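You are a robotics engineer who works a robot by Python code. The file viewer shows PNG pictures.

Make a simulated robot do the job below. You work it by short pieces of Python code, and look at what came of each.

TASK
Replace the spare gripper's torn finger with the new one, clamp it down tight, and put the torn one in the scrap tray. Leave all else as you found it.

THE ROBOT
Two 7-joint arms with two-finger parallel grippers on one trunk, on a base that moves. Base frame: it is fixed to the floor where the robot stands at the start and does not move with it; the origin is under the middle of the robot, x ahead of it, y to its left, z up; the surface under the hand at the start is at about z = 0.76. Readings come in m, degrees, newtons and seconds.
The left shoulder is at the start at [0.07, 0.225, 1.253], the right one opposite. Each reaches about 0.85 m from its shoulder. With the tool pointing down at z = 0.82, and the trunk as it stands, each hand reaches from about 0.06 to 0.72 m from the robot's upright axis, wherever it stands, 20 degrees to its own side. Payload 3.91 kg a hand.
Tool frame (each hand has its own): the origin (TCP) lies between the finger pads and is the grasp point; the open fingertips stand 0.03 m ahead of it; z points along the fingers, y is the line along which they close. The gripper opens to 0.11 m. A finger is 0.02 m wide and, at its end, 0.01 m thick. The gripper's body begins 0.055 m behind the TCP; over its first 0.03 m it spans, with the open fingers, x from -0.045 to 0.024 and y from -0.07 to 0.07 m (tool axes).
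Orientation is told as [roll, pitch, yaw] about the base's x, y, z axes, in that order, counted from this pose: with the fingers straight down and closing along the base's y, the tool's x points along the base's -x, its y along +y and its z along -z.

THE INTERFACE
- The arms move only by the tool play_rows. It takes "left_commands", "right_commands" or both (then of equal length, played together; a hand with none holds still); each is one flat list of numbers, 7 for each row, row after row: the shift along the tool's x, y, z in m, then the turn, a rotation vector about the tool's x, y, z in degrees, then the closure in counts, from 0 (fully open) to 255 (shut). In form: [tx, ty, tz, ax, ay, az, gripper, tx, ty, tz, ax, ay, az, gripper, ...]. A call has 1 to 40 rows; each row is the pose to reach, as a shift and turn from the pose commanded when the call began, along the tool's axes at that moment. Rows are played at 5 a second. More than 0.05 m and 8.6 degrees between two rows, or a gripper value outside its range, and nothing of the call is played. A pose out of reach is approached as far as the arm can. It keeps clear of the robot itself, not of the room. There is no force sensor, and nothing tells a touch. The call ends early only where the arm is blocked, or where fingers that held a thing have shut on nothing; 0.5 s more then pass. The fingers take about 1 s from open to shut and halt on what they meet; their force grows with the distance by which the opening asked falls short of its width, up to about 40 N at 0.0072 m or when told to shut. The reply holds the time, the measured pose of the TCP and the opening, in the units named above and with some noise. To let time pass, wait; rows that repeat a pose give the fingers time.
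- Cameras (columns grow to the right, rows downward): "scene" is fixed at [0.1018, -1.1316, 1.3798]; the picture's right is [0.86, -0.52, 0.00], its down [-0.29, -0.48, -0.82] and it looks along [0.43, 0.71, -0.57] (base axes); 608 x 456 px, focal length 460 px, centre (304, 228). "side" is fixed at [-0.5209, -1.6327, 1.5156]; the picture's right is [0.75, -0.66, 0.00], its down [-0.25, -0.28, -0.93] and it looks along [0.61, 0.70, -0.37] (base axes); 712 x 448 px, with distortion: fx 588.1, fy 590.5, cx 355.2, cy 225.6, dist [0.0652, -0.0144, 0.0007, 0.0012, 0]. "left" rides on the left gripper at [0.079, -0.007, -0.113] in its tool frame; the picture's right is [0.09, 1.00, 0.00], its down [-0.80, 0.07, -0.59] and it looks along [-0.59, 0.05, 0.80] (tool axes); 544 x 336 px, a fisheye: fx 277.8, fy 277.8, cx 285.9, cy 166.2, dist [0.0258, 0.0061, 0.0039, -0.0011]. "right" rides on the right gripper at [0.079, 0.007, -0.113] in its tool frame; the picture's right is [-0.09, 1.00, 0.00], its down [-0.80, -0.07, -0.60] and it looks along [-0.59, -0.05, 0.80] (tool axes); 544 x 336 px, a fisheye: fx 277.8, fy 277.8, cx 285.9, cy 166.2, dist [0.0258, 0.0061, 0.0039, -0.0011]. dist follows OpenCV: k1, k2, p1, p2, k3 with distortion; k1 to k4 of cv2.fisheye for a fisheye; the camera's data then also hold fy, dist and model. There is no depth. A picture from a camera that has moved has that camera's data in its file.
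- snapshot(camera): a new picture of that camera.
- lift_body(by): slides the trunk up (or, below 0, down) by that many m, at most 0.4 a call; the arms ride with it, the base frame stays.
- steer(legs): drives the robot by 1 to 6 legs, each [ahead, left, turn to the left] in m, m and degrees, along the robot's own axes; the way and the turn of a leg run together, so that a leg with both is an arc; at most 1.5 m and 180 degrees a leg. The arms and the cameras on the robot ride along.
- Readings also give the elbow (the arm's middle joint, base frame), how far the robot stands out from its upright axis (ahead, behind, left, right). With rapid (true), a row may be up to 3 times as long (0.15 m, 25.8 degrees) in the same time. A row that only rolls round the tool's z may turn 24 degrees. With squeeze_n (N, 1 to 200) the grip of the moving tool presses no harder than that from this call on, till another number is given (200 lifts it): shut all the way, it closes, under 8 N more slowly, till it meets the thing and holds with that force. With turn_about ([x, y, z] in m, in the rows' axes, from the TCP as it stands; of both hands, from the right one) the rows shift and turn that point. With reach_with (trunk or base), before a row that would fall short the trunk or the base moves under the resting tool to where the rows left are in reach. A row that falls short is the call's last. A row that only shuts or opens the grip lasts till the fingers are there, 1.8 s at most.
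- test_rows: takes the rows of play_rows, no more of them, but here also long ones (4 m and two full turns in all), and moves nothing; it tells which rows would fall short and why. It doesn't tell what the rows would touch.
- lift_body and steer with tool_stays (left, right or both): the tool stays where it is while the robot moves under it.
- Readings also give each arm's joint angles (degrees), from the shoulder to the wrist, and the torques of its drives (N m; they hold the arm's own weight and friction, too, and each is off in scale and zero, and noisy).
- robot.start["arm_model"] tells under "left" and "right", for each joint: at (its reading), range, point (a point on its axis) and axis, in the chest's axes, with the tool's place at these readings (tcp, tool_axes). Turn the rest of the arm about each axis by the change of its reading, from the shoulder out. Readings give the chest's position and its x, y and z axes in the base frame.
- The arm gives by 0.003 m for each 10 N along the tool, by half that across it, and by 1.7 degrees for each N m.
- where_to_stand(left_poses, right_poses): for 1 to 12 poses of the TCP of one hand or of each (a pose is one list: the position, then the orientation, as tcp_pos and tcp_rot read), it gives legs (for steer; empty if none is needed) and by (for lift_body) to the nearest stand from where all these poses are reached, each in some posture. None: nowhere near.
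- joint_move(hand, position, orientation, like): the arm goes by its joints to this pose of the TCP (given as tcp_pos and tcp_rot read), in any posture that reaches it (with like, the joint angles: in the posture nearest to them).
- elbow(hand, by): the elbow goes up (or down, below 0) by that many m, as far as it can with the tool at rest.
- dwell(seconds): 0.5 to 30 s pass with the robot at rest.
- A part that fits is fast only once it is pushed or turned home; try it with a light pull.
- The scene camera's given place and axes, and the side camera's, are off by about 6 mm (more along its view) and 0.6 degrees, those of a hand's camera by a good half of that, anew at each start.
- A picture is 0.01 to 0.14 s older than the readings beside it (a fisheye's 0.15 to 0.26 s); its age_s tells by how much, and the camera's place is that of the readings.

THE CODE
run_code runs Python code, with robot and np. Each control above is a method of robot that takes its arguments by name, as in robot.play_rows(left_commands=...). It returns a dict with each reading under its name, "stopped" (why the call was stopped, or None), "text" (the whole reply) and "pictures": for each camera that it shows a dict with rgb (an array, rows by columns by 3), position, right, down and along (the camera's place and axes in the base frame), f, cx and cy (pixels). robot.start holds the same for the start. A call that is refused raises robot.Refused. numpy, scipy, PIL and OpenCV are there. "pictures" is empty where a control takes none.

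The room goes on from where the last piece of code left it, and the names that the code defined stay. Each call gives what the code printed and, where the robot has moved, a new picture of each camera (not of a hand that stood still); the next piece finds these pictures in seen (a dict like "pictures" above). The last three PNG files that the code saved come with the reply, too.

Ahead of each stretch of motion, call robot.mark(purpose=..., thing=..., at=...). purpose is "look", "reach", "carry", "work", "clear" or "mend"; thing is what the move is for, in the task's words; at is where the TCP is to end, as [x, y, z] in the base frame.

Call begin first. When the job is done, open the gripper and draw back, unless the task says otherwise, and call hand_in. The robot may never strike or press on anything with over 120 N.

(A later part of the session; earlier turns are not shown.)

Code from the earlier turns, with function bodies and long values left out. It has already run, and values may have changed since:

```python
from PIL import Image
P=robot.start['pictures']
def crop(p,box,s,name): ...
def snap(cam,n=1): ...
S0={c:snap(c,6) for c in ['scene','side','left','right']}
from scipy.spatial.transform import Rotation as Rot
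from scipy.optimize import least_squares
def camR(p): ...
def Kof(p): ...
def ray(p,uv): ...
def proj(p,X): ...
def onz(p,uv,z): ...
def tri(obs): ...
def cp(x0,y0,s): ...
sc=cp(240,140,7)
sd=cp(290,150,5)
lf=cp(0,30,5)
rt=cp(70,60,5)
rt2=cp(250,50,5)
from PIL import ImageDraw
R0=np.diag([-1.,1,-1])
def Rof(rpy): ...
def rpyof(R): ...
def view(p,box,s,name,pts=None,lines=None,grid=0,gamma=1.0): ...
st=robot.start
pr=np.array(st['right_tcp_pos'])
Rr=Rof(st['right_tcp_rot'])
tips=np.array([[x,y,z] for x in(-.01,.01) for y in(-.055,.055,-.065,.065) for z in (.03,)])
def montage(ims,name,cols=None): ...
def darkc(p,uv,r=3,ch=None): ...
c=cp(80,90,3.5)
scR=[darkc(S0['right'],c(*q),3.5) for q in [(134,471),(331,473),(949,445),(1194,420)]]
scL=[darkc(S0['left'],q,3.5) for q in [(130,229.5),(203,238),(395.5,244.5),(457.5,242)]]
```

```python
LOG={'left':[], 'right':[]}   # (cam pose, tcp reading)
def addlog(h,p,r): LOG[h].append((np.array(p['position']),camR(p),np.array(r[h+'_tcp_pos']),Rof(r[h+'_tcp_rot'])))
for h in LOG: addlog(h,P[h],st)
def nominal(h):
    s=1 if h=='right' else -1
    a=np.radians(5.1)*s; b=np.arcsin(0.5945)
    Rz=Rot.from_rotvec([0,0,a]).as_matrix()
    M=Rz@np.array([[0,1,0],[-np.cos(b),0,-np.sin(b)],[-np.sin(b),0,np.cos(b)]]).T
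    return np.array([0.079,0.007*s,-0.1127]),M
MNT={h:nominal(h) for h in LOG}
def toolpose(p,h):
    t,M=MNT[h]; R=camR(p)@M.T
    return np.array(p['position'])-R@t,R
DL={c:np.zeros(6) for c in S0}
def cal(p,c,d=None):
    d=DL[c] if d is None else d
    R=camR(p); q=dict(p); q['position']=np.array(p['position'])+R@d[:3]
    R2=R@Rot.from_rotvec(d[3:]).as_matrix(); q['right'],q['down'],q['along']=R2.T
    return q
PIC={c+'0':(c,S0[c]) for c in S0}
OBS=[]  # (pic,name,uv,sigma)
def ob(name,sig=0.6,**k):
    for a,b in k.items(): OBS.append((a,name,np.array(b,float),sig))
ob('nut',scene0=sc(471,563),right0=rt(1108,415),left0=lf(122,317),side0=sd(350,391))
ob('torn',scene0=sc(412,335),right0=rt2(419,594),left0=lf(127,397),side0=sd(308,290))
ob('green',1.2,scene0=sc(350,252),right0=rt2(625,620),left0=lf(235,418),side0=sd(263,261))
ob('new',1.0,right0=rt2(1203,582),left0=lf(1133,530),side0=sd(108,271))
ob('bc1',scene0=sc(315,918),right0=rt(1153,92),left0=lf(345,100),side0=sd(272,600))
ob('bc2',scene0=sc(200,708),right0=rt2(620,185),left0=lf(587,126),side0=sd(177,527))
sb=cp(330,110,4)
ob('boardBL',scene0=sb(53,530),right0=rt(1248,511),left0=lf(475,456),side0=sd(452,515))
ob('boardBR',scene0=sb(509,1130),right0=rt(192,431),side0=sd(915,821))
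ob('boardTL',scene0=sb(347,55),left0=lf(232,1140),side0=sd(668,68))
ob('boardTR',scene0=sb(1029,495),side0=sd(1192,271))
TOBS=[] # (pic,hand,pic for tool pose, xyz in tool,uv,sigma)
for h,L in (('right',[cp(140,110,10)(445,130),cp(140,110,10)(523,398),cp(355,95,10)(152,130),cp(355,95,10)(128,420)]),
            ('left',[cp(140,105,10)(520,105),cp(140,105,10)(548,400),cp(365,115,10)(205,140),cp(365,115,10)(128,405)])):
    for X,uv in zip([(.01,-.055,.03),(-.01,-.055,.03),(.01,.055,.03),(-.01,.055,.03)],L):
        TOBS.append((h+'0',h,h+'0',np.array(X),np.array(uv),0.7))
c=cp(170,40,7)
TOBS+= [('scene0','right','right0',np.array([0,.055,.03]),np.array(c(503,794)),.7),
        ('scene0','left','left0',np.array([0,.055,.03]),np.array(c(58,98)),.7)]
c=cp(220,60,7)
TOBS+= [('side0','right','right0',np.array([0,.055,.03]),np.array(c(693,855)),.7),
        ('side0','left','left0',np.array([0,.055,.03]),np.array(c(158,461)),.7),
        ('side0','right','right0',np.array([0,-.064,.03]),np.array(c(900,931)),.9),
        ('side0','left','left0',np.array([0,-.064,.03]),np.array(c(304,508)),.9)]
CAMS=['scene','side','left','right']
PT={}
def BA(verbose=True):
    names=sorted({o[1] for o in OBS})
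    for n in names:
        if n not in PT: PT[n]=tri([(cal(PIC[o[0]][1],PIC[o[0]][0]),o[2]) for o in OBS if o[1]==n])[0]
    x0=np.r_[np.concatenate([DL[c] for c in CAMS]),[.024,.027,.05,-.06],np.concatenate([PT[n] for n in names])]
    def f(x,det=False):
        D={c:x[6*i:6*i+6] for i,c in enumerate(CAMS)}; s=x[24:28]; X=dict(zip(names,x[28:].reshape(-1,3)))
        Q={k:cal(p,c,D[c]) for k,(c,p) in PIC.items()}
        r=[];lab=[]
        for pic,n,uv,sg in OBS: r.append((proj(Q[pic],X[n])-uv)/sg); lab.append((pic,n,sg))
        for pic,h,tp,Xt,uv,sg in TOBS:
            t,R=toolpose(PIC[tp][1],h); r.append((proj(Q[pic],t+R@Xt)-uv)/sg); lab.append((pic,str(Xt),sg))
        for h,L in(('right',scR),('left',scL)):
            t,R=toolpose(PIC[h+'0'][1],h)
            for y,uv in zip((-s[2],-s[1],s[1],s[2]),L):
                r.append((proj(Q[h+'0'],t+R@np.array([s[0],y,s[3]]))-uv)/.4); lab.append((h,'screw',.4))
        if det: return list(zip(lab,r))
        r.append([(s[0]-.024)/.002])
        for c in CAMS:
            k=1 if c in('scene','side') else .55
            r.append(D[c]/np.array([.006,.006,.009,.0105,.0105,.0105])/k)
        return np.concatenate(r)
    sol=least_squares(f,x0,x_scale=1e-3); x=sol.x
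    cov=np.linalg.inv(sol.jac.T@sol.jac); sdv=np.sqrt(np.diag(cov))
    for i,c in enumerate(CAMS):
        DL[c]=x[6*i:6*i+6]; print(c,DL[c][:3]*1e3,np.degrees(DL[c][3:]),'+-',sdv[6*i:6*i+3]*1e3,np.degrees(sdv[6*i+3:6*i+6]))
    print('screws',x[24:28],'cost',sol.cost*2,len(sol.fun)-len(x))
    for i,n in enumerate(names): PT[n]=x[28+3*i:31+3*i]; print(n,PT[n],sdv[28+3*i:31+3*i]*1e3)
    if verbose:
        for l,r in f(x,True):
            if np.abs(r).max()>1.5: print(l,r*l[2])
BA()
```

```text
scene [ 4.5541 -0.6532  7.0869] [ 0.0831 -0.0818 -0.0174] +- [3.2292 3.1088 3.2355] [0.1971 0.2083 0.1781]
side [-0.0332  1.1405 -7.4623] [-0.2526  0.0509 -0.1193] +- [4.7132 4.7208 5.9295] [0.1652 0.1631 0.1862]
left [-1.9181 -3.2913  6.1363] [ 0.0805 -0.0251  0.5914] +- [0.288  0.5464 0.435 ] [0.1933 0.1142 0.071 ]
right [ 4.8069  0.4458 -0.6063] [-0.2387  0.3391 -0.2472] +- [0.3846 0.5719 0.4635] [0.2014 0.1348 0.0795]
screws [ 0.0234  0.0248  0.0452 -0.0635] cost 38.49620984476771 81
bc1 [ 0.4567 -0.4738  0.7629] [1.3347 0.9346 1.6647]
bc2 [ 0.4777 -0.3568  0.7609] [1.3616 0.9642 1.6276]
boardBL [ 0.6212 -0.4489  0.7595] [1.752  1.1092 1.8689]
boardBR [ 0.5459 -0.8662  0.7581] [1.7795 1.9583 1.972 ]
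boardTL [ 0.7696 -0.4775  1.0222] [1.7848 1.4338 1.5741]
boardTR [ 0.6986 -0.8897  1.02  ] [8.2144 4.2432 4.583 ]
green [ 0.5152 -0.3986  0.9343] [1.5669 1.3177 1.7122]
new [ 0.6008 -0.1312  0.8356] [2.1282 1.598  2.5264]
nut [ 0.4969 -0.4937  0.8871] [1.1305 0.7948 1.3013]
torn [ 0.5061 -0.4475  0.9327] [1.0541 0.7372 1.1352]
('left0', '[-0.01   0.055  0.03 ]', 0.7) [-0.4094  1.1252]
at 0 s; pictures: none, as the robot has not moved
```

```python
t,R=toolpose(S0['right'],'right'); print(t,rpyof(R))
CMD={'p':np.array([0.3956,-0.4974,1.0636]),'yaw':0.0,'tilt':np.zeros(2),'w':0.11}
def Rc(yaw,tilt): return Rot.from_rotvec(np.radians([tilt[0],tilt[1],0])).as_matrix()@Rof([0,0,yaw])
def gcount(w): return float(np.clip(255*(1-w/0.11),0,255))
def mkrows(path):
    Rb=Rc(CMD['yaw'],CMD['tilt']); rows=[]
    for q in path:
        d=Rb.T@(np.array(q[:3])-CMD['p']); tl=np.array(q[5:7]) if len(q)>5 else CMD['tilt']
        rv=Rot.from_matrix(Rb.T@Rc(q[3],tl)).as_rotvec(degrees=True)
        want=-(q[3]-CMD['yaw'])
        if np.allclose(tl,CMD['tilt']): rv=np.array([0,0,want])
        elif abs(want)>180:
            n=np.linalg.norm(rv); rv=rv/n*(n-360)
        rows+= [float(x) for x in (*d,*rv,gcount(q[4]))]
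    return rows
def cur(): return np.r_[CMD['p'],CMD['yaw'],CMD['w'],CMD['tilt']]
def Q(p=None,yaw=None,w=None,tilt=None,base=None):
    q=cur() if base is None else np.array(base,float)
    if p is not None: q[:3]=p
    if yaw is not None: q[3]=yaw
    if w is not None: q[4]=w
    if tilt is not None: q[5:7]=tilt
    return q
def test(path): 
    r=robot.test_rows(right_commands=mkrows(path)); print(r['text']); return r
N=PT['nut']
test([Q([N[0],N[1],0.985],-55,.05),Q([N[0],N[1],0.903],-55,.04)]+[Q([N[0],N[1],0.903],y,.04) for y in range(-25,300,20)])
test([Q([N[0],N[1],0.985],-55,.05),Q([N[0],N[1],0.903],-55,.04)]+[Q([N[0],N[1],0.903],y,.04) for y in range(-60,-130,-10)])
test([Q([.46,-.77,0.85],80,.05),Q([.48,-.6,1.0],120,.05),Q([.53,-.35,1.0],180,.05),Q([.6,-.131,.92],225,.05),Q([.6,-.131,.83],225,.05)])
print(onz(cal(S0['scene'],'scene'),[(194,185),(288,447),(367,156),(598,358)],.76))
print(onz(cal(S0['right'],'right'),[rt(85,112),rt(460,108),rt(495,398),rt(150,382)],0.79))
```

```text
[ 0.3957 -0.4974  1.0635] [-0.054   0.0855 -0.0118]
every row is in reach
right hand would fall short: row 4, 5, 6, 7, 8, 9 (row 4: joint 1, 7 at its end (1 is at the shoulder); short by 0.002 m and 6.0 degrees; another posture of the arm reaches the last pose; with reach_with the robot looks for a place from which the rows are in reach)
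right hand would fall short: row 1, 2, 4, 5 (row 1: joint 1 at its end (1 is at the shoulder); short by 0.105 m and 24.0 degrees; another posture of the arm reaches the last pose; with reach_with the robot looks for a place from which the rows are in reach)
[[ 0.4237 -0.019   0.76  ]
 [ 0.2747 -0.8095  0.76  ]
 [ 0.944  -0.1188  0.76  ]
 [ 0.7974 -0.9424  0.76  ]]
[[ 0.4013 -0.8269  0.79  ]
 [ 0.4271 -0.6847  0.79  ]
 [ 0.53   -0.7041  0.79  ]
 [ 0.506  -0.8467  0.79  ]]
at 0 s; pictures: scene, side
```

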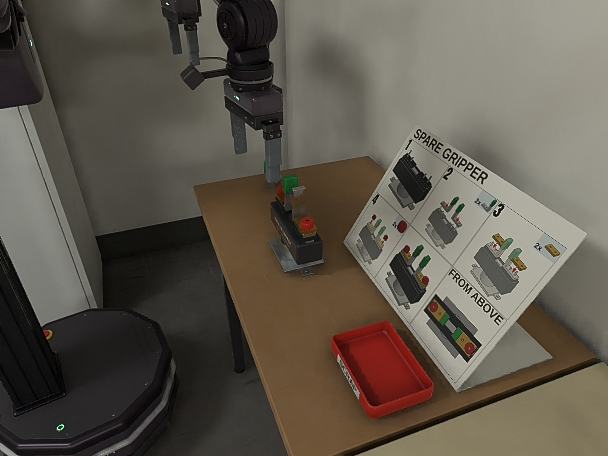

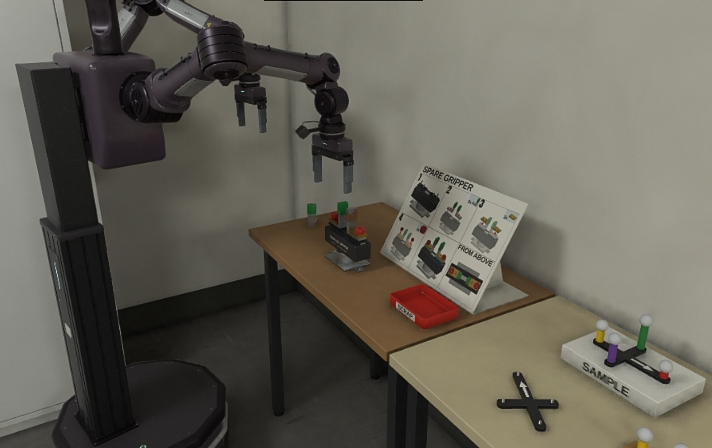

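```python
AM=st['arm_model']['right']; CP=np.array(st['chest position']); CA=np.array(st['chest axes']).T
def fk(q,full=False,am=AM,cpos=None):
    cpos=CP if cpos is None else cpos
    R=np.eye(3);t=np.zeros(3);pts=[];axs=[]
    for i in range(7):
        p=np.array(am['point'][i]);a=np.array(am['axis'][i]);a=a/np.linalg.norm(a)
        pts.append(cpos+CA@(R@p+t)); axs.append(CA@R@a)
        Ri=Rot.from_rotvec(a*np.radians(q[i]-am['at'][i])).as_matrix()
        t=t+R@(p-Ri@p);R=R@Ri
    p=cpos+CA@(R@np.array(am['tcp'])+t); Rt=CA@R@np.array(am['tool_axes']).T
    return (p,Rt,np.array(pts),np.array(axs)) if full else (p,Rt)
print(fk(AM['at'])[0])
rg=np.array(AM['range'])
def ik(p,yaw,q0,ez=None):
    Rw=Rof([0,0,yaw])
    def f(q):
        a,R,pts,_=fk(q,True)
        return np.r_[(a-p)*1e3,Rot.from_matrix(R@Rw.T).as_rotvec()*300,(pts[3][2]-ez)*100 if ez else 0,(q-q0)*1e-3]
    s=least_squares(f,np.clip(q0,rg[:,0]+.1,rg[:,1]-.1),bounds=(rg[:,0],rg[:,1]))
    return s.x,np.abs(s.fun[:6]).max(),fk(s.x,True)[2][3]
rng=np.random.default_rng(0)
for nm,p,yaw in [('nut',[.497,-.494,.903],110),('hover',[.497,-.494,.985],110),('tray',[.46,-.77,.85],80),('table',[.46,-.62,.79],80),('new',[.6,-.131,.84],225)]:
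    print(nm)
    for ez in (1.1,1.15,1.2,1.25,1.3):
        sols=[]
        for k in range(4):
            q,e,el=ik(np.array(p),yaw,np.array([40,60,30,80,-50,50,0.])+(rng.normal(size=7)*50 if k else 0),ez)
            if e<.5 and not any(np.abs(q-s).max()<5 for s in sols): sols.append(q); print('  ',ez,q.round(0),el.round(3))
```

```text
[ 0.3921 -0.4961  1.0668]
nut
   1.15 [80. -1. 91. 65. 84. -9. 97.] [ 0.366 -0.242  1.199]
   1.15 [ 67.  63. -71.  64. -84.  -9. -21.] [ 0.213 -0.486  1.199]
   1.2 [ 67.  63. -71.  64. -84.  -8. -21.] [ 0.214 -0.486  1.2  ]
   1.25 [-66. 125.  30.  75. -54.  23.   0.] [ 0.242 -0.467  1.31 ]
   1.25 [ 91.   1. 109.  69.  72.   7.  89.] [ 0.37 -0.25  1.25]
   1.3 [-66. 125.  29.  75. -53.  23.   0.] [ 0.243 -0.466  1.31 ]
   1.3 [ 111.   57. -144.   74.  -57.   20.   -3.] [ 0.238 -0.472  1.3  ]
hover
   1.2 [-66. 117.  52.  74. -77.  15. -11.] [ 0.213 -0.486  1.303]
   1.25 [-66. 117.  52.  74. -77.  15. -11.] [ 0.213 -0.486  1.303]
   1.25 [95. -2. 98. 72. 84.  7. 90.] [ 0.37  -0.238  1.276]
   1.3 [-66. 117.  52.  74. -77.  15. -11.] [ 0.214 -0.486  1.303]
   1.3 [ 113.   63. -126.   74.  -78.   14.  -11.] [ 0.213 -0.487  1.3  ]
tray
table
   1.1 [ 38.  45.   9.  24. -63. -60. -59.] [ 0.215 -0.441  1.1  ]
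   1.15 [ 58.  47. -41.   6. -69. -24. -45.] [ 0.261 -0.435  1.15 ]
   1.15 [ 64.  41. 122.   6.  69.  11. 135.] [ 0.261 -0.435  1.15 ]
   1.2 [  78.   54. -133.   39.  -46.   33.   11.] [ 0.252 -0.46   1.2  ]
   1.2 [ 81.  36. 147.  38.  47.  32.  99.] [ 0.302 -0.41   1.199]
   1.25 [  84.   53. -147.   43.  -35.   36.   22.] [ 0.257 -0.459  1.215]
   1.25 [ 60.  45. -46.   2. -69. -22. -45.] [ 0.27  -0.429  1.154]
new
   1.1 [  56.    6.  -32.   36.  -83.  -61. -128.] [ 0.329 -0.248  1.1  ]
   1.15 [  69.   11.  -73.   38.  -81.  -23. -113.] [ 0.351 -0.264  1.15 ]
   1.2 [  81.   11. -108.   46.  -70.    7.  -97.] [ 0.364 -0.264  1.2  ]
   1.25 [  92.    6. -136.   55.  -51.   26.  -78.] [ 0.371 -0.246  1.25 ]
   1.3 [  96.    3. -147.   59.  -40.   32.  -68.] [ 0.371 -0.233  1.27 ]
at 0 s; pictures: none, as the robot has not moved
```

```python
def ik2(p,yaw,q0):
    Rw=Rof([0,0,yaw]); mid=rg.mean(1); hw=(rg[:,1]-rg[:,0])/2
    def f(q):
        a,R=fk(q); return np.r_[(a-p)*1e3,Rot.from_matrix(R@Rw.T).as_rotvec()*300,(((q-mid)/hw)**6)[:6]*.5]
    s=least_squares(f,np.clip(q0,rg[:,0]+.1,rg[:,1]-.1),bounds=(rg[:,0],rg[:,1]),max_nfev=60)
    return s.x,np.abs(s.fun[:6]).max(),fk(s.x,True)[2][3]
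for drop in (.1,.15,.2,.25):
    print(drop)
    for nm,p,yaw in [('nut',[.497,-.494,.903],110),('hover',[.497,-.494,.985],110),('tray',[.465,-.75,.85],80),('table',[.46,-.62,.79],80),('new',[.6,-.131,.84],225),('newup',[.53,-.3,1.0],150)]:
        q,e,el=ik2(np.array(p)+[0,0,drop],yaw,np.array([-20,117,0,90,-70,24,106.-yaw]))
        print('  ',nm,q.round(0),round(e,1),(el-[0,0,drop]).round(3))
```

```text
0.1
   nut [-45. 130.  15.  81. -57.  32.   2.] 0.0 [ 0.223 -0.454  1.277]
   hover [-36. 133.  14.  79. -66.  39.  -3.] 0.0 [ 0.208 -0.441  1.312]
   tray [-66. 128. -16.  44.  -5.  58.  42.] 19.0 [ 0.244 -0.466  1.209]
   table [-64. 131.  -4.  63. -21.  42.  38.] 0.0 [ 0.255 -0.454  1.22 ]
   new [-66. 147.  49.  93. -52.  16. -75.] 49.5 [ 0.313 -0.377  1.247]
   newup [-46. 142.  41.  89. -72.  34. -18.] 0.0 [ 0.256 -0.4    1.313]
0.15
   nut [-39. 131.  15.  80. -63.  36.  -1.] 0.0 [ 0.213 -0.448  1.247]
   hover [-32. 138.  11.  77. -70.  45.  -6.] 0.0 [ 0.205 -0.426  1.284]
   tray [-66. 129. -18.  37.  -1.  66.  46.] 10.3 [ 0.247 -0.463  1.161]
   table [-54. 129.  -3.  66. -34.  43.  29.] 0.0 [ 0.236 -0.46   1.196]
   new [-66. 147.  57.  90. -61.  18. -77.] 42.8 [ 0.313 -0.376  1.199]
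   newup [-40. 145.  39.  86. -76.  40. -22.] 0.0 [ 0.246 -0.387  1.287]
0.2
   nut [-34. 135.  13.  79. -67.  41.  -4.] 0.0 [ 0.207 -0.436  1.22 ]
   hover [-29. 143.   9.  72. -74.  52. -11.] 0.0 [ 0.206 -0.404  1.254]
   tray [-66. 129. -19.  29.   2.  75.  48.] 3.7 [ 0.247 -0.462  1.111]
   table [-47. 128.   0.  66. -47.  43.  20.] 0.0 [ 0.219 -0.464  1.163]
   new [-66. 147.  64.  88. -70.  19. -80.] 38.7 [ 0.313 -0.375  1.151]
   newup [-38. 147.  42.  81. -84.  43. -28.] 2.4 [ 0.24  -0.379  1.249]
0.25
   nut [-30. 139.  11.  75. -71.  47.  -8.] 0.0 [ 0.204 -0.419  1.191]
   hover [-30. 147.   9.  64. -84.  57. -22.] 1.9 [ 0.214 -0.387  1.213]
   tray [-66. 129. -19.  21.   2.  83.  49.] 0.3 [ 0.247 -0.463  1.061]
   table [-41. 129.   1.  65. -57.  45.  14.] 0.0 [ 0.21  -0.461  1.13 ]
   new [-66. 147.  72.  85. -78.  19. -83.] 37.4 [ 0.312 -0.374  1.104]
   newup [-31. 147.  39.  82. -84.  46. -29.] 17.7 [ 0.217 -0.379  1.217]
at 0 s; pictures: none, as the robot has not moved
```

```python
for drop in (0.03,.07,.1,.15):
    print(drop)
    for nm,p,yaw in [('nut',[.497,-.494,.903],110),('hover',[.497,-.494,.985],110),('tray',[.465,-.74,.85],80),('trayup',[.465,-.72,.9],80),('table',[.46,-.62,.79],80),('new',[.6,-.131,.84],225),('newup',[.53,-.3,1.0],150)]:
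        q,e,el=ik2(np.array(p)+[0,0,drop],yaw,np.array([100,50,-130,70,-70,14,106.-yaw]))
        print('  ',nm,q.round(0),round(e,1),(el-[0,0,drop]).round(3))
print(robot.where_to_stand(right_poses=[[.497,-.494,.903,0,0,80],[.497,-.494,.985,0,0,80],[.465,-.745,.85,0,0,80],[.46,-.62,.79,0,0,80],[.6,-.131,.84,0,0,-135]])['text'])
print(robot.where_to_stand(right_poses=[[.497,-.494,.903,0,0,80],[.497,-.494,.985,0,0,80],[.465,-.745,.85,0,0,80],[.46,-.62,.79,0,0,80]],left_poses=[[.6,-.131,.84,0,0,-135],[.506,-.447,.94,0,0,80],[.506,-.447,1.0,0,0,80]])['text'])
```

```text
0.03
   nut [ 103.   63. -122.   72.  -72.   12.  -11.] 0.0 [ 0.22  -0.486  1.247]
   hover [ 122.   61. -134.   75.  -78.   18.  -10.] 0.0 [ 0.211 -0.482  1.294]
   tray [  69.   47. -147.    2.  -38.   65.   10.] 14.8 [ 0.262 -0.439  1.131]
   trayup [  82.   48. -147.   10.  -59.   58.   -7.] 8.6 [ 0.274 -0.444  1.179]
   table [  75.   58. -111.   37.  -62.   21.   -4.] 0.0 [ 0.238 -0.47   1.17 ]
   new [  89.   12. -117.   53.  -67.   15.  -90.] 0.0 [ 0.368 -0.269  1.207]
   newup [ 121.   43. -130.   89.  -73.   22.  -19.] 0.0 [ 0.274 -0.421  1.329]
0.07
   nut [ 113.   63. -128.   74.  -75.   15.  -10.] 0.0 [ 0.215 -0.486  1.23 ]
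   hover [ 130.   59. -140.   75.  -81.   23.  -11.] 0.0 [ 0.209 -0.476  1.278]
   tray [  78.   49. -147.    7.  -52.   60.   -3.] 14.7 [ 0.269 -0.445  1.125]
   trayup [  90.   50. -147.   13.  -68.   54.  -14.] 10.1 [ 0.273 -0.448  1.167]
   table [  82.   62. -112.   44.  -67.   18.   -4.] 0.0 [ 0.225 -0.483  1.154]
   new [  95.   13. -120.   59.  -67.   19.  -87.] 0.0 [ 0.367 -0.276  1.199]
   newup [ 128.   41. -133.   89.  -74.   28.  -19.] 0.0 [ 0.265 -0.414  1.316]
0.1
   nut [ 119.   62. -133.   75.  -78.   17.  -10.] 0.0 [ 0.212 -0.484  1.217]
   hover [ 135.   56. -144.   74.  -83.   26.  -12.] 0.0 [ 0.208 -0.469  1.266]
   tray [  85.   50. -147.   10.  -60.   57.  -10.] 15.4 [ 0.27  -0.449  1.119]
   trayup [  96.   50. -147.   14.  -73.   51.  -19.] 11.8 [ 0.271 -0.45   1.156]
   table [  89.   64. -116.   48.  -69.   17.   -3.] 0.0 [ 0.217 -0.489  1.142]
   new [ 100.   13. -122.   62.  -68.   22.  -85.] 0.0 [ 0.364 -0.278  1.192]
   newup [ 132.   39. -136.   88.  -75.   32.  -20.] 0.0 [ 0.258 -0.406  1.305]
0.15
   nut [ 129.   59. -140.   75.  -81.   22.  -11.] 0.0 [ 0.209 -0.476  1.197]
   hover [ 140.   53. -147.   73.  -84.   30.  -12.] 9.7 [ 0.205 -0.459  1.238]
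   tray [  95.   51. -147.   13.  -71.   51.  -18.] 18.3 [ 0.268 -0.453  1.103]
   trayup [ 104.   51. -147.   16.  -81.   46.  -25.] 15.3 [ 0.267 -0.452  1.135]
   table [ 101.   66. -124.   52.  -74.   18.   -3.] 0.0 [ 0.208 -0.493  1.119]
   new [ 107.   13. -125.   65.  -69.   28.  -83.] 0.0 [ 0.357 -0.278  1.179]
   newup [ 139.   35. -140.   86.  -77.   39.  -22.] 0.0 [ 0.247 -0.388  1.285]
legs: [[0.15, -0.15, 0.0]]
by: 0.0
legs: [[0.075, -0.3, 0.0]]
by: 0.0
at 0 s; pictures: scene, side
```

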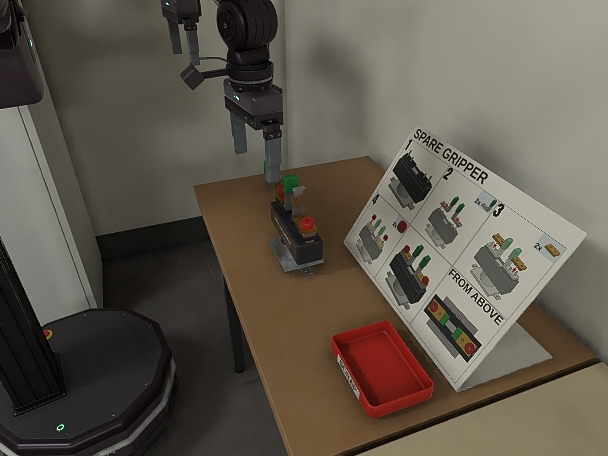

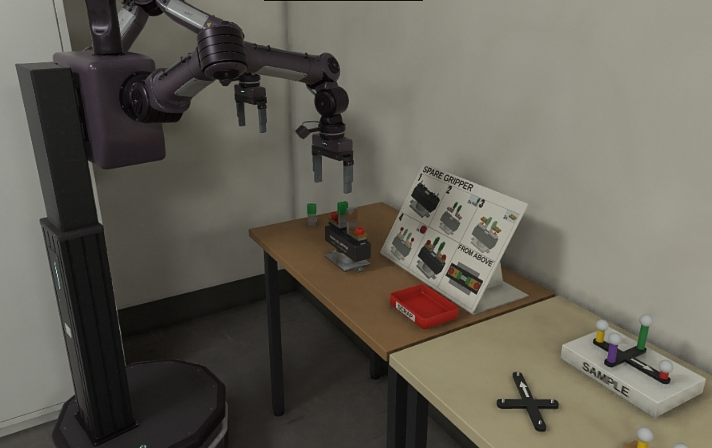

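```python
_P=np.array(AM['point']);_A=np.array(AM['axis']);_A/=np.linalg.norm(_A,axis=1)[:,None]
_K=[np.array([[0,-a[2],a[1]],[a[2],0,-a[0]],[-a[1],a[0],0]]) for a in _A];_K2=[k@k for k in _K];_at=np.array(AM['at'])
def fkj(q):
    R=np.eye(3);t=np.zeros(3);pts=np.zeros((7,3));axs=np.zeros((7,3));d=np.radians(q-_at)
    for i in range(7):
        pts[i]=R@_P[i]+t;axs[i]=R@_A[i]
        Ri=np.eye(3)+np.sin(d[i])*_K[i]+(1-np.cos(d[i]))*_K2[i]
        t=t+R@(_P[i]-Ri@_P[i]);R=R@Ri
    p=R@np.array(AM['tcp'])+t
    return p,R@np.array(AM['tool_axes']).T,np.r_[np.cross(axs,p-pts).T,axs.T]*np.pi/180,pts
def ik3(p,yaw,q0):  # chest frame; maximise margin
    Rw=Rof([0,0,yaw]);q=np.array(q0,float)
    for it in range(60):
        a,R,J,pts=fkj(q); e=np.r_[p-a,Rot.from_matrix(Rw@R.T).as_rotvec()]
        Ji=J.T@np.linalg.inv(J@J.T+1e-8*np.eye(6))
        g=(np.exp(np.clip(-(q-rg[:,0])/8,-9,3))-np.exp(np.clip(-(rg[:,1]-q)/8,-9,3)));g[6]=0
        dq=Ji@e+(np.eye(7)-Ji@J)@np.clip(g*8,-4,4); q+=dq*min(1,10/np.abs(dq).max())
    m=np.minimum(q-rg[:,0],rg[:,1]-q)[:6].min()
    return q,(m if np.abs(e).max()<3e-3 else -99)
poses=[('nut',[.497,-.494,.89],110),('hover',[.5,-.47,.985],110),('tray',[.465,-.74,.85],80),('table',[.46,-.62,.79],80),('new',[.6,-.131,.84],225),('newup',[.53,-.3,.97],150)]
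def evalstand(x,y,h,drop,pr=False):
    Rz=Rot.from_euler('z',-h,degrees=True).as_matrix();ms=[]
    for nm,p,yaw in poses:
        q,m=ik3(Rz@(np.array(p)-[x+.005,y-.004,1.253-drop]),yaw-h,[-30,125,10,80,-60,35,106.-yaw]);ms.append(m)
        if pr: print(nm,q.round(0),round(m,1))
        elif m<-5: break
    return min(ms)
res=[]
for x in (0.05,.1,.14):
  for y in (-.1,-.05,0,.05,.1):
    for h in (0,10,20,30):
      for d in (.1,.15,.2):
        res.append((evalstand(x,y,h,d),x,y,h,d))
res.sort(reverse=True)
for r in res[:12]: print(np.round(r,2))
evalstand(*res[0][1:],True)
```

```text
[12.24  0.1   0.05 20.    0.1 ]
[11.54  0.1   0.   20.    0.1 ]
[11.35  0.14  0.05 10.    0.1 ]
[11.12  0.05  0.   20.    0.15]
[10.75  0.1   0.05 10.    0.15]
[10.68  0.14  0.05 10.    0.15]
[10.56  0.05  0.   20.    0.1 ]
[ 9.55  0.05 -0.1  30.    0.1 ]
[ 8.95  0.05  0.   30.    0.1 ]
[ 8.72  0.05 -0.05 30.    0.1 ]
[ 8.09  0.1   0.05 20.    0.15]
[ 8.07  0.14  0.05 20.    0.1 ]
nut [ 31. 126. -70. 100. -53.  25. -12.] 20.7
hover [ 32. 135. -58. 103. -65.  32. -13.] 12.2
tray [-17.  93. -66.  24. -20.  68.  12.] 22.2
table [ 24. 110. -89.  71. -31.  35.  12.] 37.1
new [-45. 125.  20. 115. -53.  10. -67.] 21.1
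newup [ 25. 130. -36. 125. -65.  26. -20.] 17.4
at 0 s; pictures: none, as the robot has not moved
```

```python
sC=cal(S0['scene'],'scene')
print('leg',onz(sC,(239,371),0),'cab',onz(sC,[(103,290),(92,312)],0))
job=[([.497,-.494,.985],-40),([.497,-.494,.90],-40),([.497,-.494,.90],80),([.497,-.494,.95],80),([.46,-.64,.9],80),([.45,-.65,.79],80),([.46,-.62,.93],80),([.506,-.447,.97],80),
     ([.47,-.7,.93],80),([.465,-.74,.85],80),([.47,-.7,.93],80),([.5,-.5,.99],120),([.53,-.3,.99],170),([.6,-.131,.92],225),([.6,-.131,.84],225),([.58,-.2,.97],200),([.52,-.38,1.03],120),([.506,-.447,1.0],80),([.506,-.447,.94],80),([.49,-.55,.97],80),([.47,-.6,.79],80),([.497,-.494,.95],80),([.497,-.494,.9],80)]
for x,y,h,d in [(.1,.05,10,.15),(.1,.03,15,.12),(.08,0,20,.1),(.05,0,20,.13),(.1,0,12,.12)]:
    Rz=Rot.from_euler('z',-h,degrees=True).as_matrix()
    print(x,y,h,d,end=' ')
    try: test([Q(Rz@(np.array(p)-[x,y,-d]),yw-h,.05) for p,yw in job])
    except robot.Refused as e: print(e)
```

```text
leg [ 0.4686 -0.0714  0.    ] cab [[0.1345 0.6412 0.    ]
 [0.0668 0.5227 0.    ]]
0.1 0.05 10 0.15 every row is in reach
0.1 0.03 15 0.12 every row is in reach
0.08 0 20 0.1 every row is in reach
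0.05 0 20 0.13 every row is in reach
0.1 0 12 0.12 every row is in reach
at 0 s; pictures: scene, side
```

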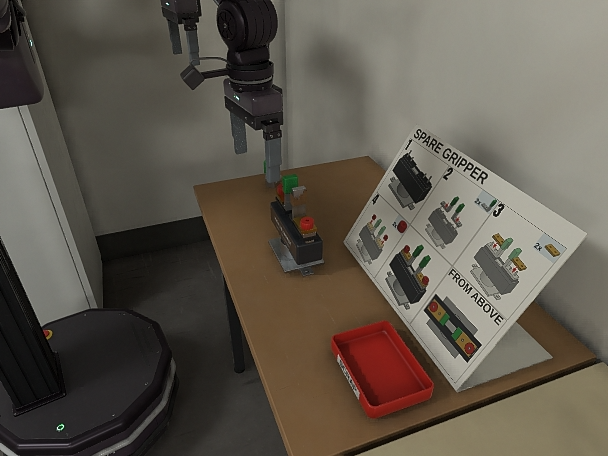

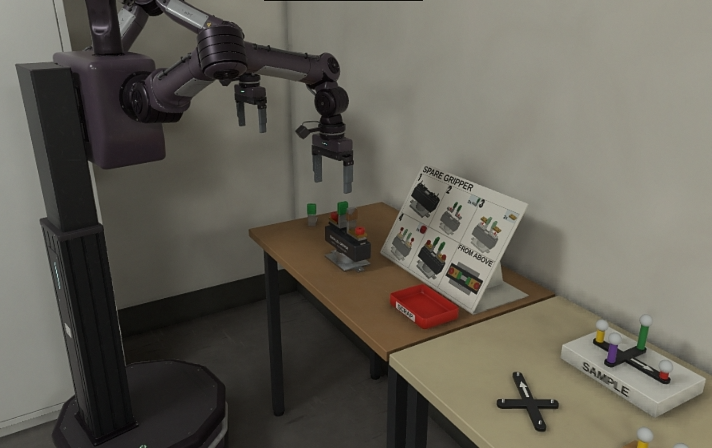

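```python
x,y,h,d=.09,.04,15,.11
Rz=Rot.from_euler('z',-h,degrees=True).as_matrix()
pre=[([.3957,-.4974,1.0635-d],0)]
r=test([Q(Rz@(np.array(p)-[x,y,-d]),yw-h,.05) for p,yw in pre+job])
if 'every row' in r['text']:
    robot.mark(purpose='reach',thing="the torn finger's clamp nut",at=[.497,-.494,.903])
    # an arc: chord direction is turned by half the heading change
    leg=Rot.from_euler('z',-h/2,degrees=True).as_matrix()@np.array([x,y,0])
    r=robot.steer(legs=[[float(leg[0]),float(leg[1]),h]],tool_stays='right'); print(r['text'])
```

```text
every row is in reach
t: 2.7
left_tcp_pos: [0.5282, 0.1102, 1.1311]
left_tcp_rot: [0.1, 0.1, 14.7]
left_gripper_width: 0.1101
left_joint angles: [141.6, -1.0, -124.1, 95.4, -49.5, 48.2, -171.7]
left_joint torques: [19.54, 5.41, 5.09, -4.6, -0.04, 0.06, -0.07]
left_elbow: [0.2969, 0.3045, 1.4809]
right_tcp_pos: [0.3933, -0.4978, 1.0641]
right_tcp_rot: [0.0, 0.3, -0.3]
right_gripper_width: 0.11
right_joint angles: [42.1, 140.6, -66.6, 113.2, -64.9, 27.4, 91.4]
right_joint torques: [-1.46, 9.03, 7.09, -2.49, -0.05, 0.07, 0.1]
right_elbow: [0.1298, -0.3931, 1.4232]
trunk travel left (down, up): [-0.748, 0.192]
robot x, y, heading: [0.0902, 0.0386, 14.9]
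stands out: [0.489, 0.265, 0.287, 0.668]
chest position: [0.0942, 0.0376, 1.2527]
chest axes: [[0.9671, 0.2544, -0.0029], [-0.2544, 0.9671, 0.0024], [0.0034, -0.0016, 1.0]]
at 3 s; pictures: scene, left, side
```

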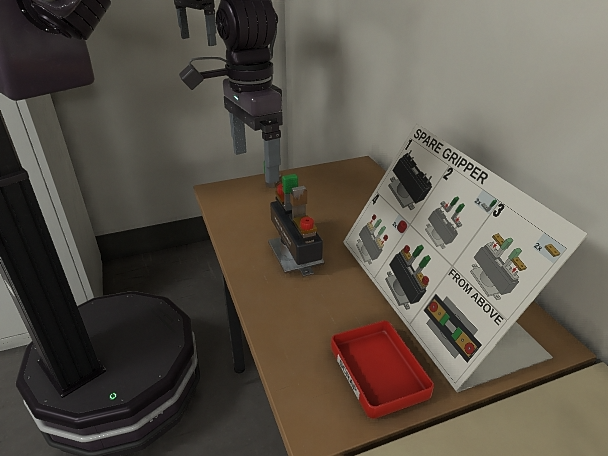

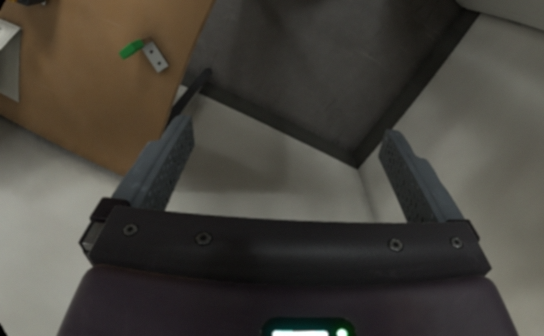

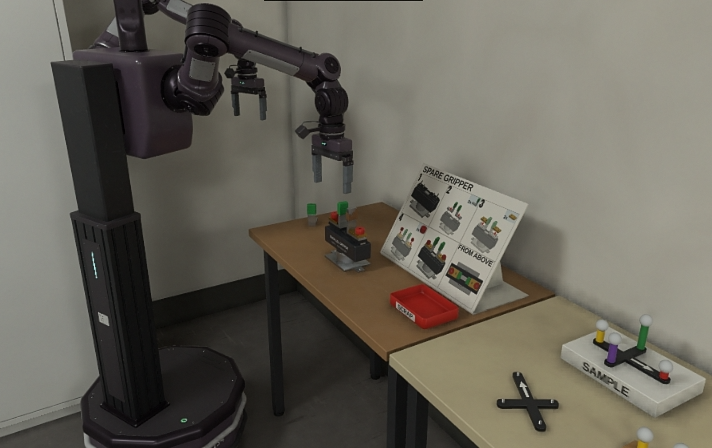

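```python
PIC['left1']=('left',snap('left',3)); addlog('left',PIC['left1'][1],r)
PIC['right1']=('right',snap('right',2)); addlog('right',PIC['right1'][1],r)
PIC['scene1']=('scene',snap('scene',4))
r=robot.lift_body(by=-0.11); print(r['text'])
PIC['left2']=('left',snap('left',3)); addlog('left',PIC['left2'][1],r)
PIC['right2']=('right',snap('right',3)); addlog('right',PIC['right2'][1],r)
t,R=toolpose(PIC['right2'][1],'right'); print(t,rpyof(R))
montage([view(PIC['left1'][1],(110,25,180,85),10,None,gamma=.7),view(PIC['scene1'][1],(250,150,330,245),10,None,gamma=.7)],'a.png')
```

```text
t: 4.6
left_tcp_pos: [0.5277, 0.1108, 1.0213]
left_tcp_rot: [0.1, 0.0, 14.7]
left_gripper_width: 0.1101
left_joint angles: [141.6, -1.0, -124.3, 95.3, -49.4, 48.3, -171.8]
left_joint torques: [19.3, 5.17, 4.83, -5.06, 0.01, 0.08, 0.08]
left_elbow: [0.291, 0.3037, 1.3704]
right_tcp_pos: [0.392, -0.4985, 0.9555]
right_tcp_rot: [0.0, 0.3, -0.3]
right_gripper_width: 0.11
right_joint angles: [42.1, 140.5, -66.4, 113.1, -65.1, 27.4, 91.5]
right_joint torques: [-1.42, 8.85, 6.83, -3.31, 0.1, 0.07, 0.07]
right_elbow: [0.1297, -0.3963, 1.3116]
trunk travel left (down, up): [-0.638, 0.302]
robot x, y, heading: [0.0901, 0.0385, 14.9]
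stands out: [0.488, 0.265, 0.287, 0.668]
chest position: [0.0919, 0.0388, 1.1432]
chest axes: [[0.9672, 0.2541, -0.002], [-0.2541, 0.9672, 0.0023], [0.0025, -0.0017, 1.0]]
[ 0.3935 -0.4982  0.9531] [-0.0993  0.3956 -0.0919]
at 5 s; pictures: scene, right, left, side, a.png
```

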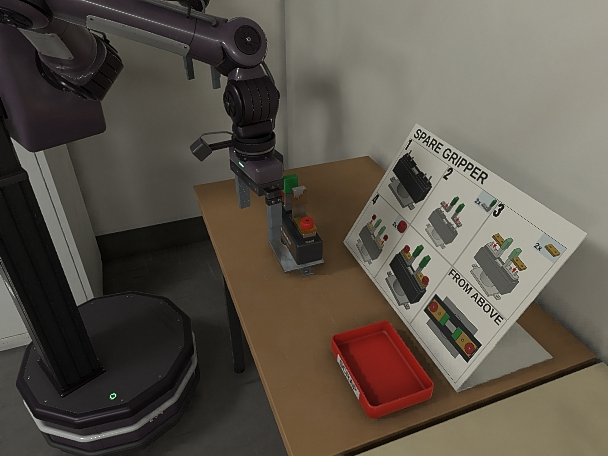

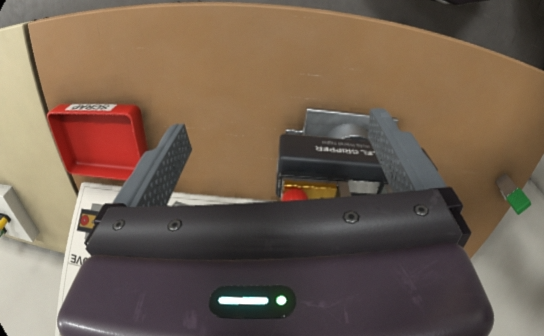

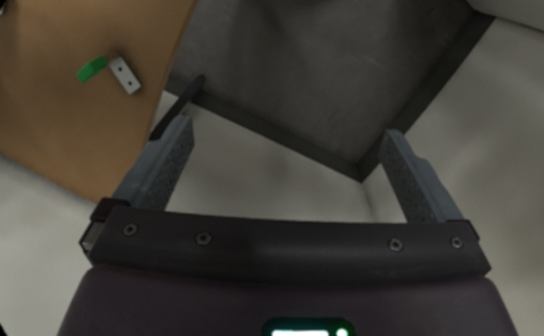

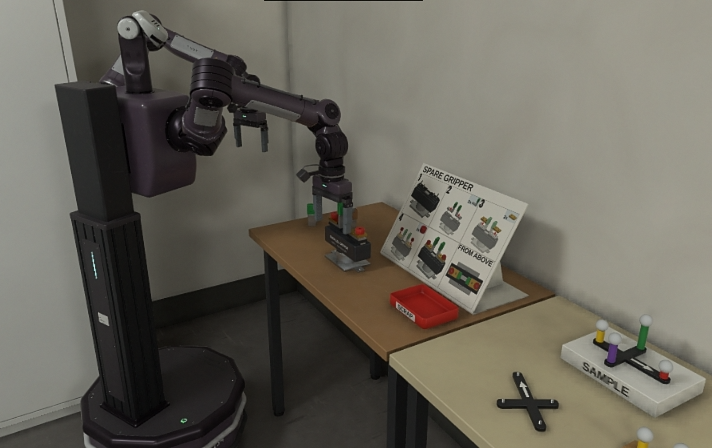

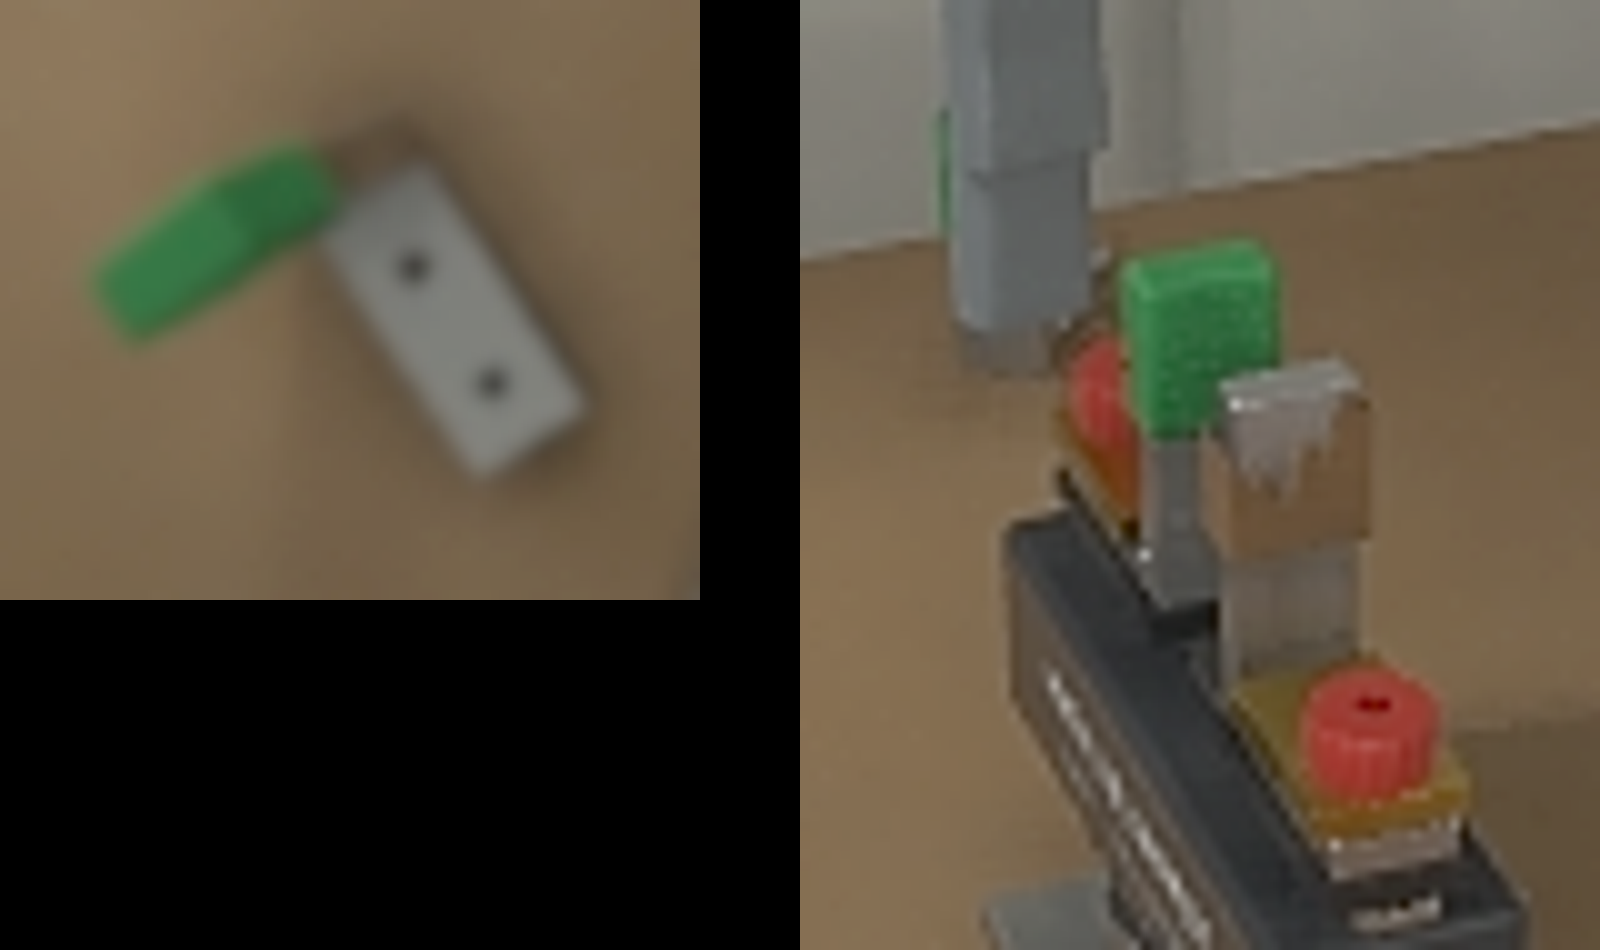

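```python
def sync():
    p=snap('right',1); t,R=toolpose(p,'right'); e=rpyof(R)
    yaw=e[2]+360*np.round((CMD['yaw']-e[2])/360)
    tl=Rot.from_matrix(R@Rof([0,0,yaw]).T).as_rotvec(degrees=True)
    return t,yaw+tl[2],tl[:2]
t,yw,tl=sync(); print(t,yw,tl)
CMD.update(p=t,yaw=yw,tilt=tl)
HIST=[]
def play(path,**k):
    rows=mkrows(path)
    r=robot.play_rows(right_commands=rows,**k); q=path[-1]
    CMD.update(p=np.array(q[:3]),yaw=float(q[3]),w=float(q[4]),tilt=np.array(q[5:7]))
    HIST.append((cur(),r))
    e=np.array(r['right_tcp_pos'])-CMD['p']
    er=Rot.from_matrix(Rof(r['right_tcp_rot'])@Rc(CMD['yaw'],CMD['tilt']).T).as_rotvec(degrees=True)
    print('t',r['t'],'STOP' if r['stopped'] else '',r['stopped'] or '','cmd',CMD['p'],round(CMD['yaw'],1),'err mm',(e*1e3).round(1),'deg',er.round(1),'w',r['right_gripper_width'],'\n   q',r['right_joint angles'],'tq',r['right_joint torques'])
    if r['stopped']: print(r['text'])
    if 'right' in r['pictures']: addlog('right',r['pictures']['right'],r)
    return r
def ease(n,ramp=None):
    ramp=ramp or max(1,n//3)
    v=np.minimum(np.minimum((np.arange(n)+.5)/ramp,(n-np.arange(n)-.5)/ramp),1.)
    return np.cumsum(v)/v.sum()
def seg(a,b,n,ramp=None): return [a+(b-a)*s for s in ease(n,ramp)]
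def keep(name,n=3,cam='right'):
    p=snap(cam,n); PIC[name]=(cam,p)
    if cam=='right':
        t,R=toolpose(p,'right'); print(name,'tool',t,'err',((t-CMD['p'])*1e3).round(2),Rot.from_matrix(R@Rc(CMD['yaw'],CMD['tilt']).T).as_rotvec(degrees=True).round(2))
    return p
def C(name): return cal(PIC[name][1],PIC[name][0])
path=seg(cur(),Q([N[0],N[1],.932],-55,.038,[0,0]),11)
for i,q in enumerate(path): q[4]=max(.038,.11-.03*(i+1))
robot.mark(purpose='reach',thing="the torn finger's clamp nut",at=[.497,-.494,.903])
r=play(path); print(r['pictures'].keys())
keep('right3')
view(C('right3'),(190,70,410,220),6,'a.png',pts=[PT['nut'],PT['torn'],PT['bc1'],PT['bc2']],gamma=.8)
```

```text
[ 0.3935 -0.4982  0.9531] -0.09151594569069002 [-0.0986  0.3957]
t 7.4   cmd [ 0.4969 -0.4937  0.932 ] -55.0 err mm [-0.7  0.2  1.7] deg [0.4 0.  0.2] w 0.0379 
   q [33.3, 121.7, -52.3, 98.7, -71.3, 23.7, 150.2] tq [4.1, 11.55, 7.16, -2.09, 0.16, 0.13, -0.03]
dict_keys([])
right3 tool [ 0.4982 -0.4929  0.933 ] err [1.33 0.83 0.97] [ 0.21 -0.04  0.07]
at 7 s; pictures: scene, right, side, a.png
```

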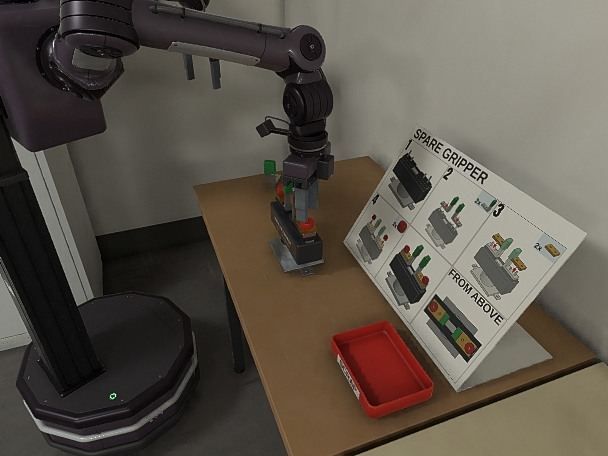

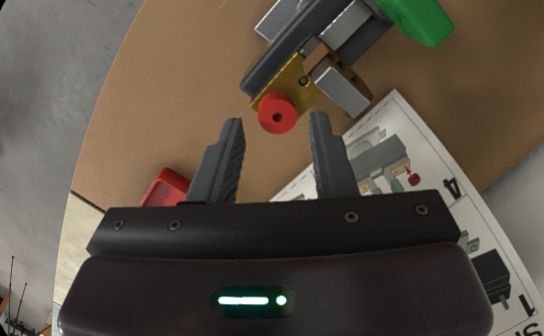

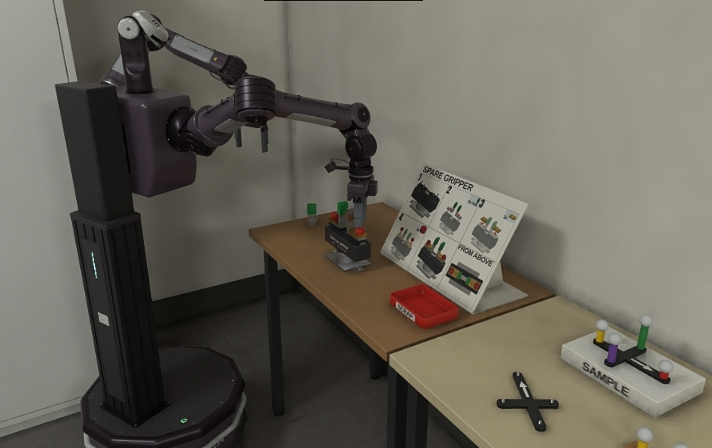

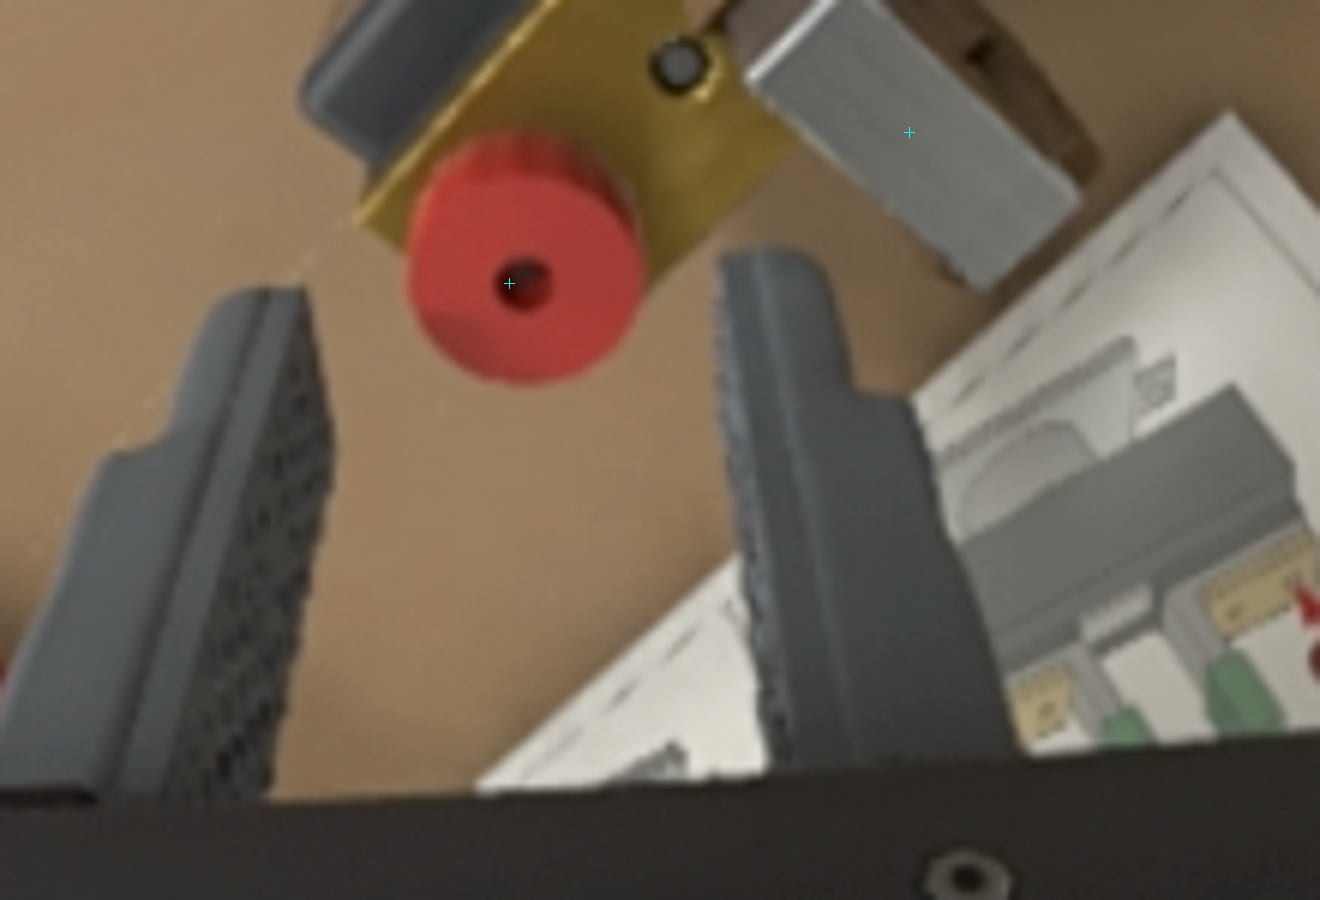

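```python
for i in range(3): print(sync())
print(toolpose(seen['right'],'right')[0])
view(C('right3'),(230,0,420,150),7,'a.png',gamma=.8)
view(C('right2'),(260,95,410,205),8,'b.png',gamma=.8)
view(C('right0'),(270,70,390,190),10,'c.png',gamma=.8)
```

```text
(array([ 0.4982, -0.4929,  0.933 ]), np.float64(-54.927348744938236), array([ 0.2125, -0.0394]))
(array([ 0.4982, -0.4929,  0.933 ]), np.float64(-54.927348744938236), array([ 0.2125, -0.0394]))
(array([ 0.4982, -0.4929,  0.933 ]), np.float64(-54.927348744938236), array([ 0.2125, -0.0394]))
[ 0.4982 -0.4929  0.933 ]
at 7 s; pictures: a.png, b.png, c.png
```

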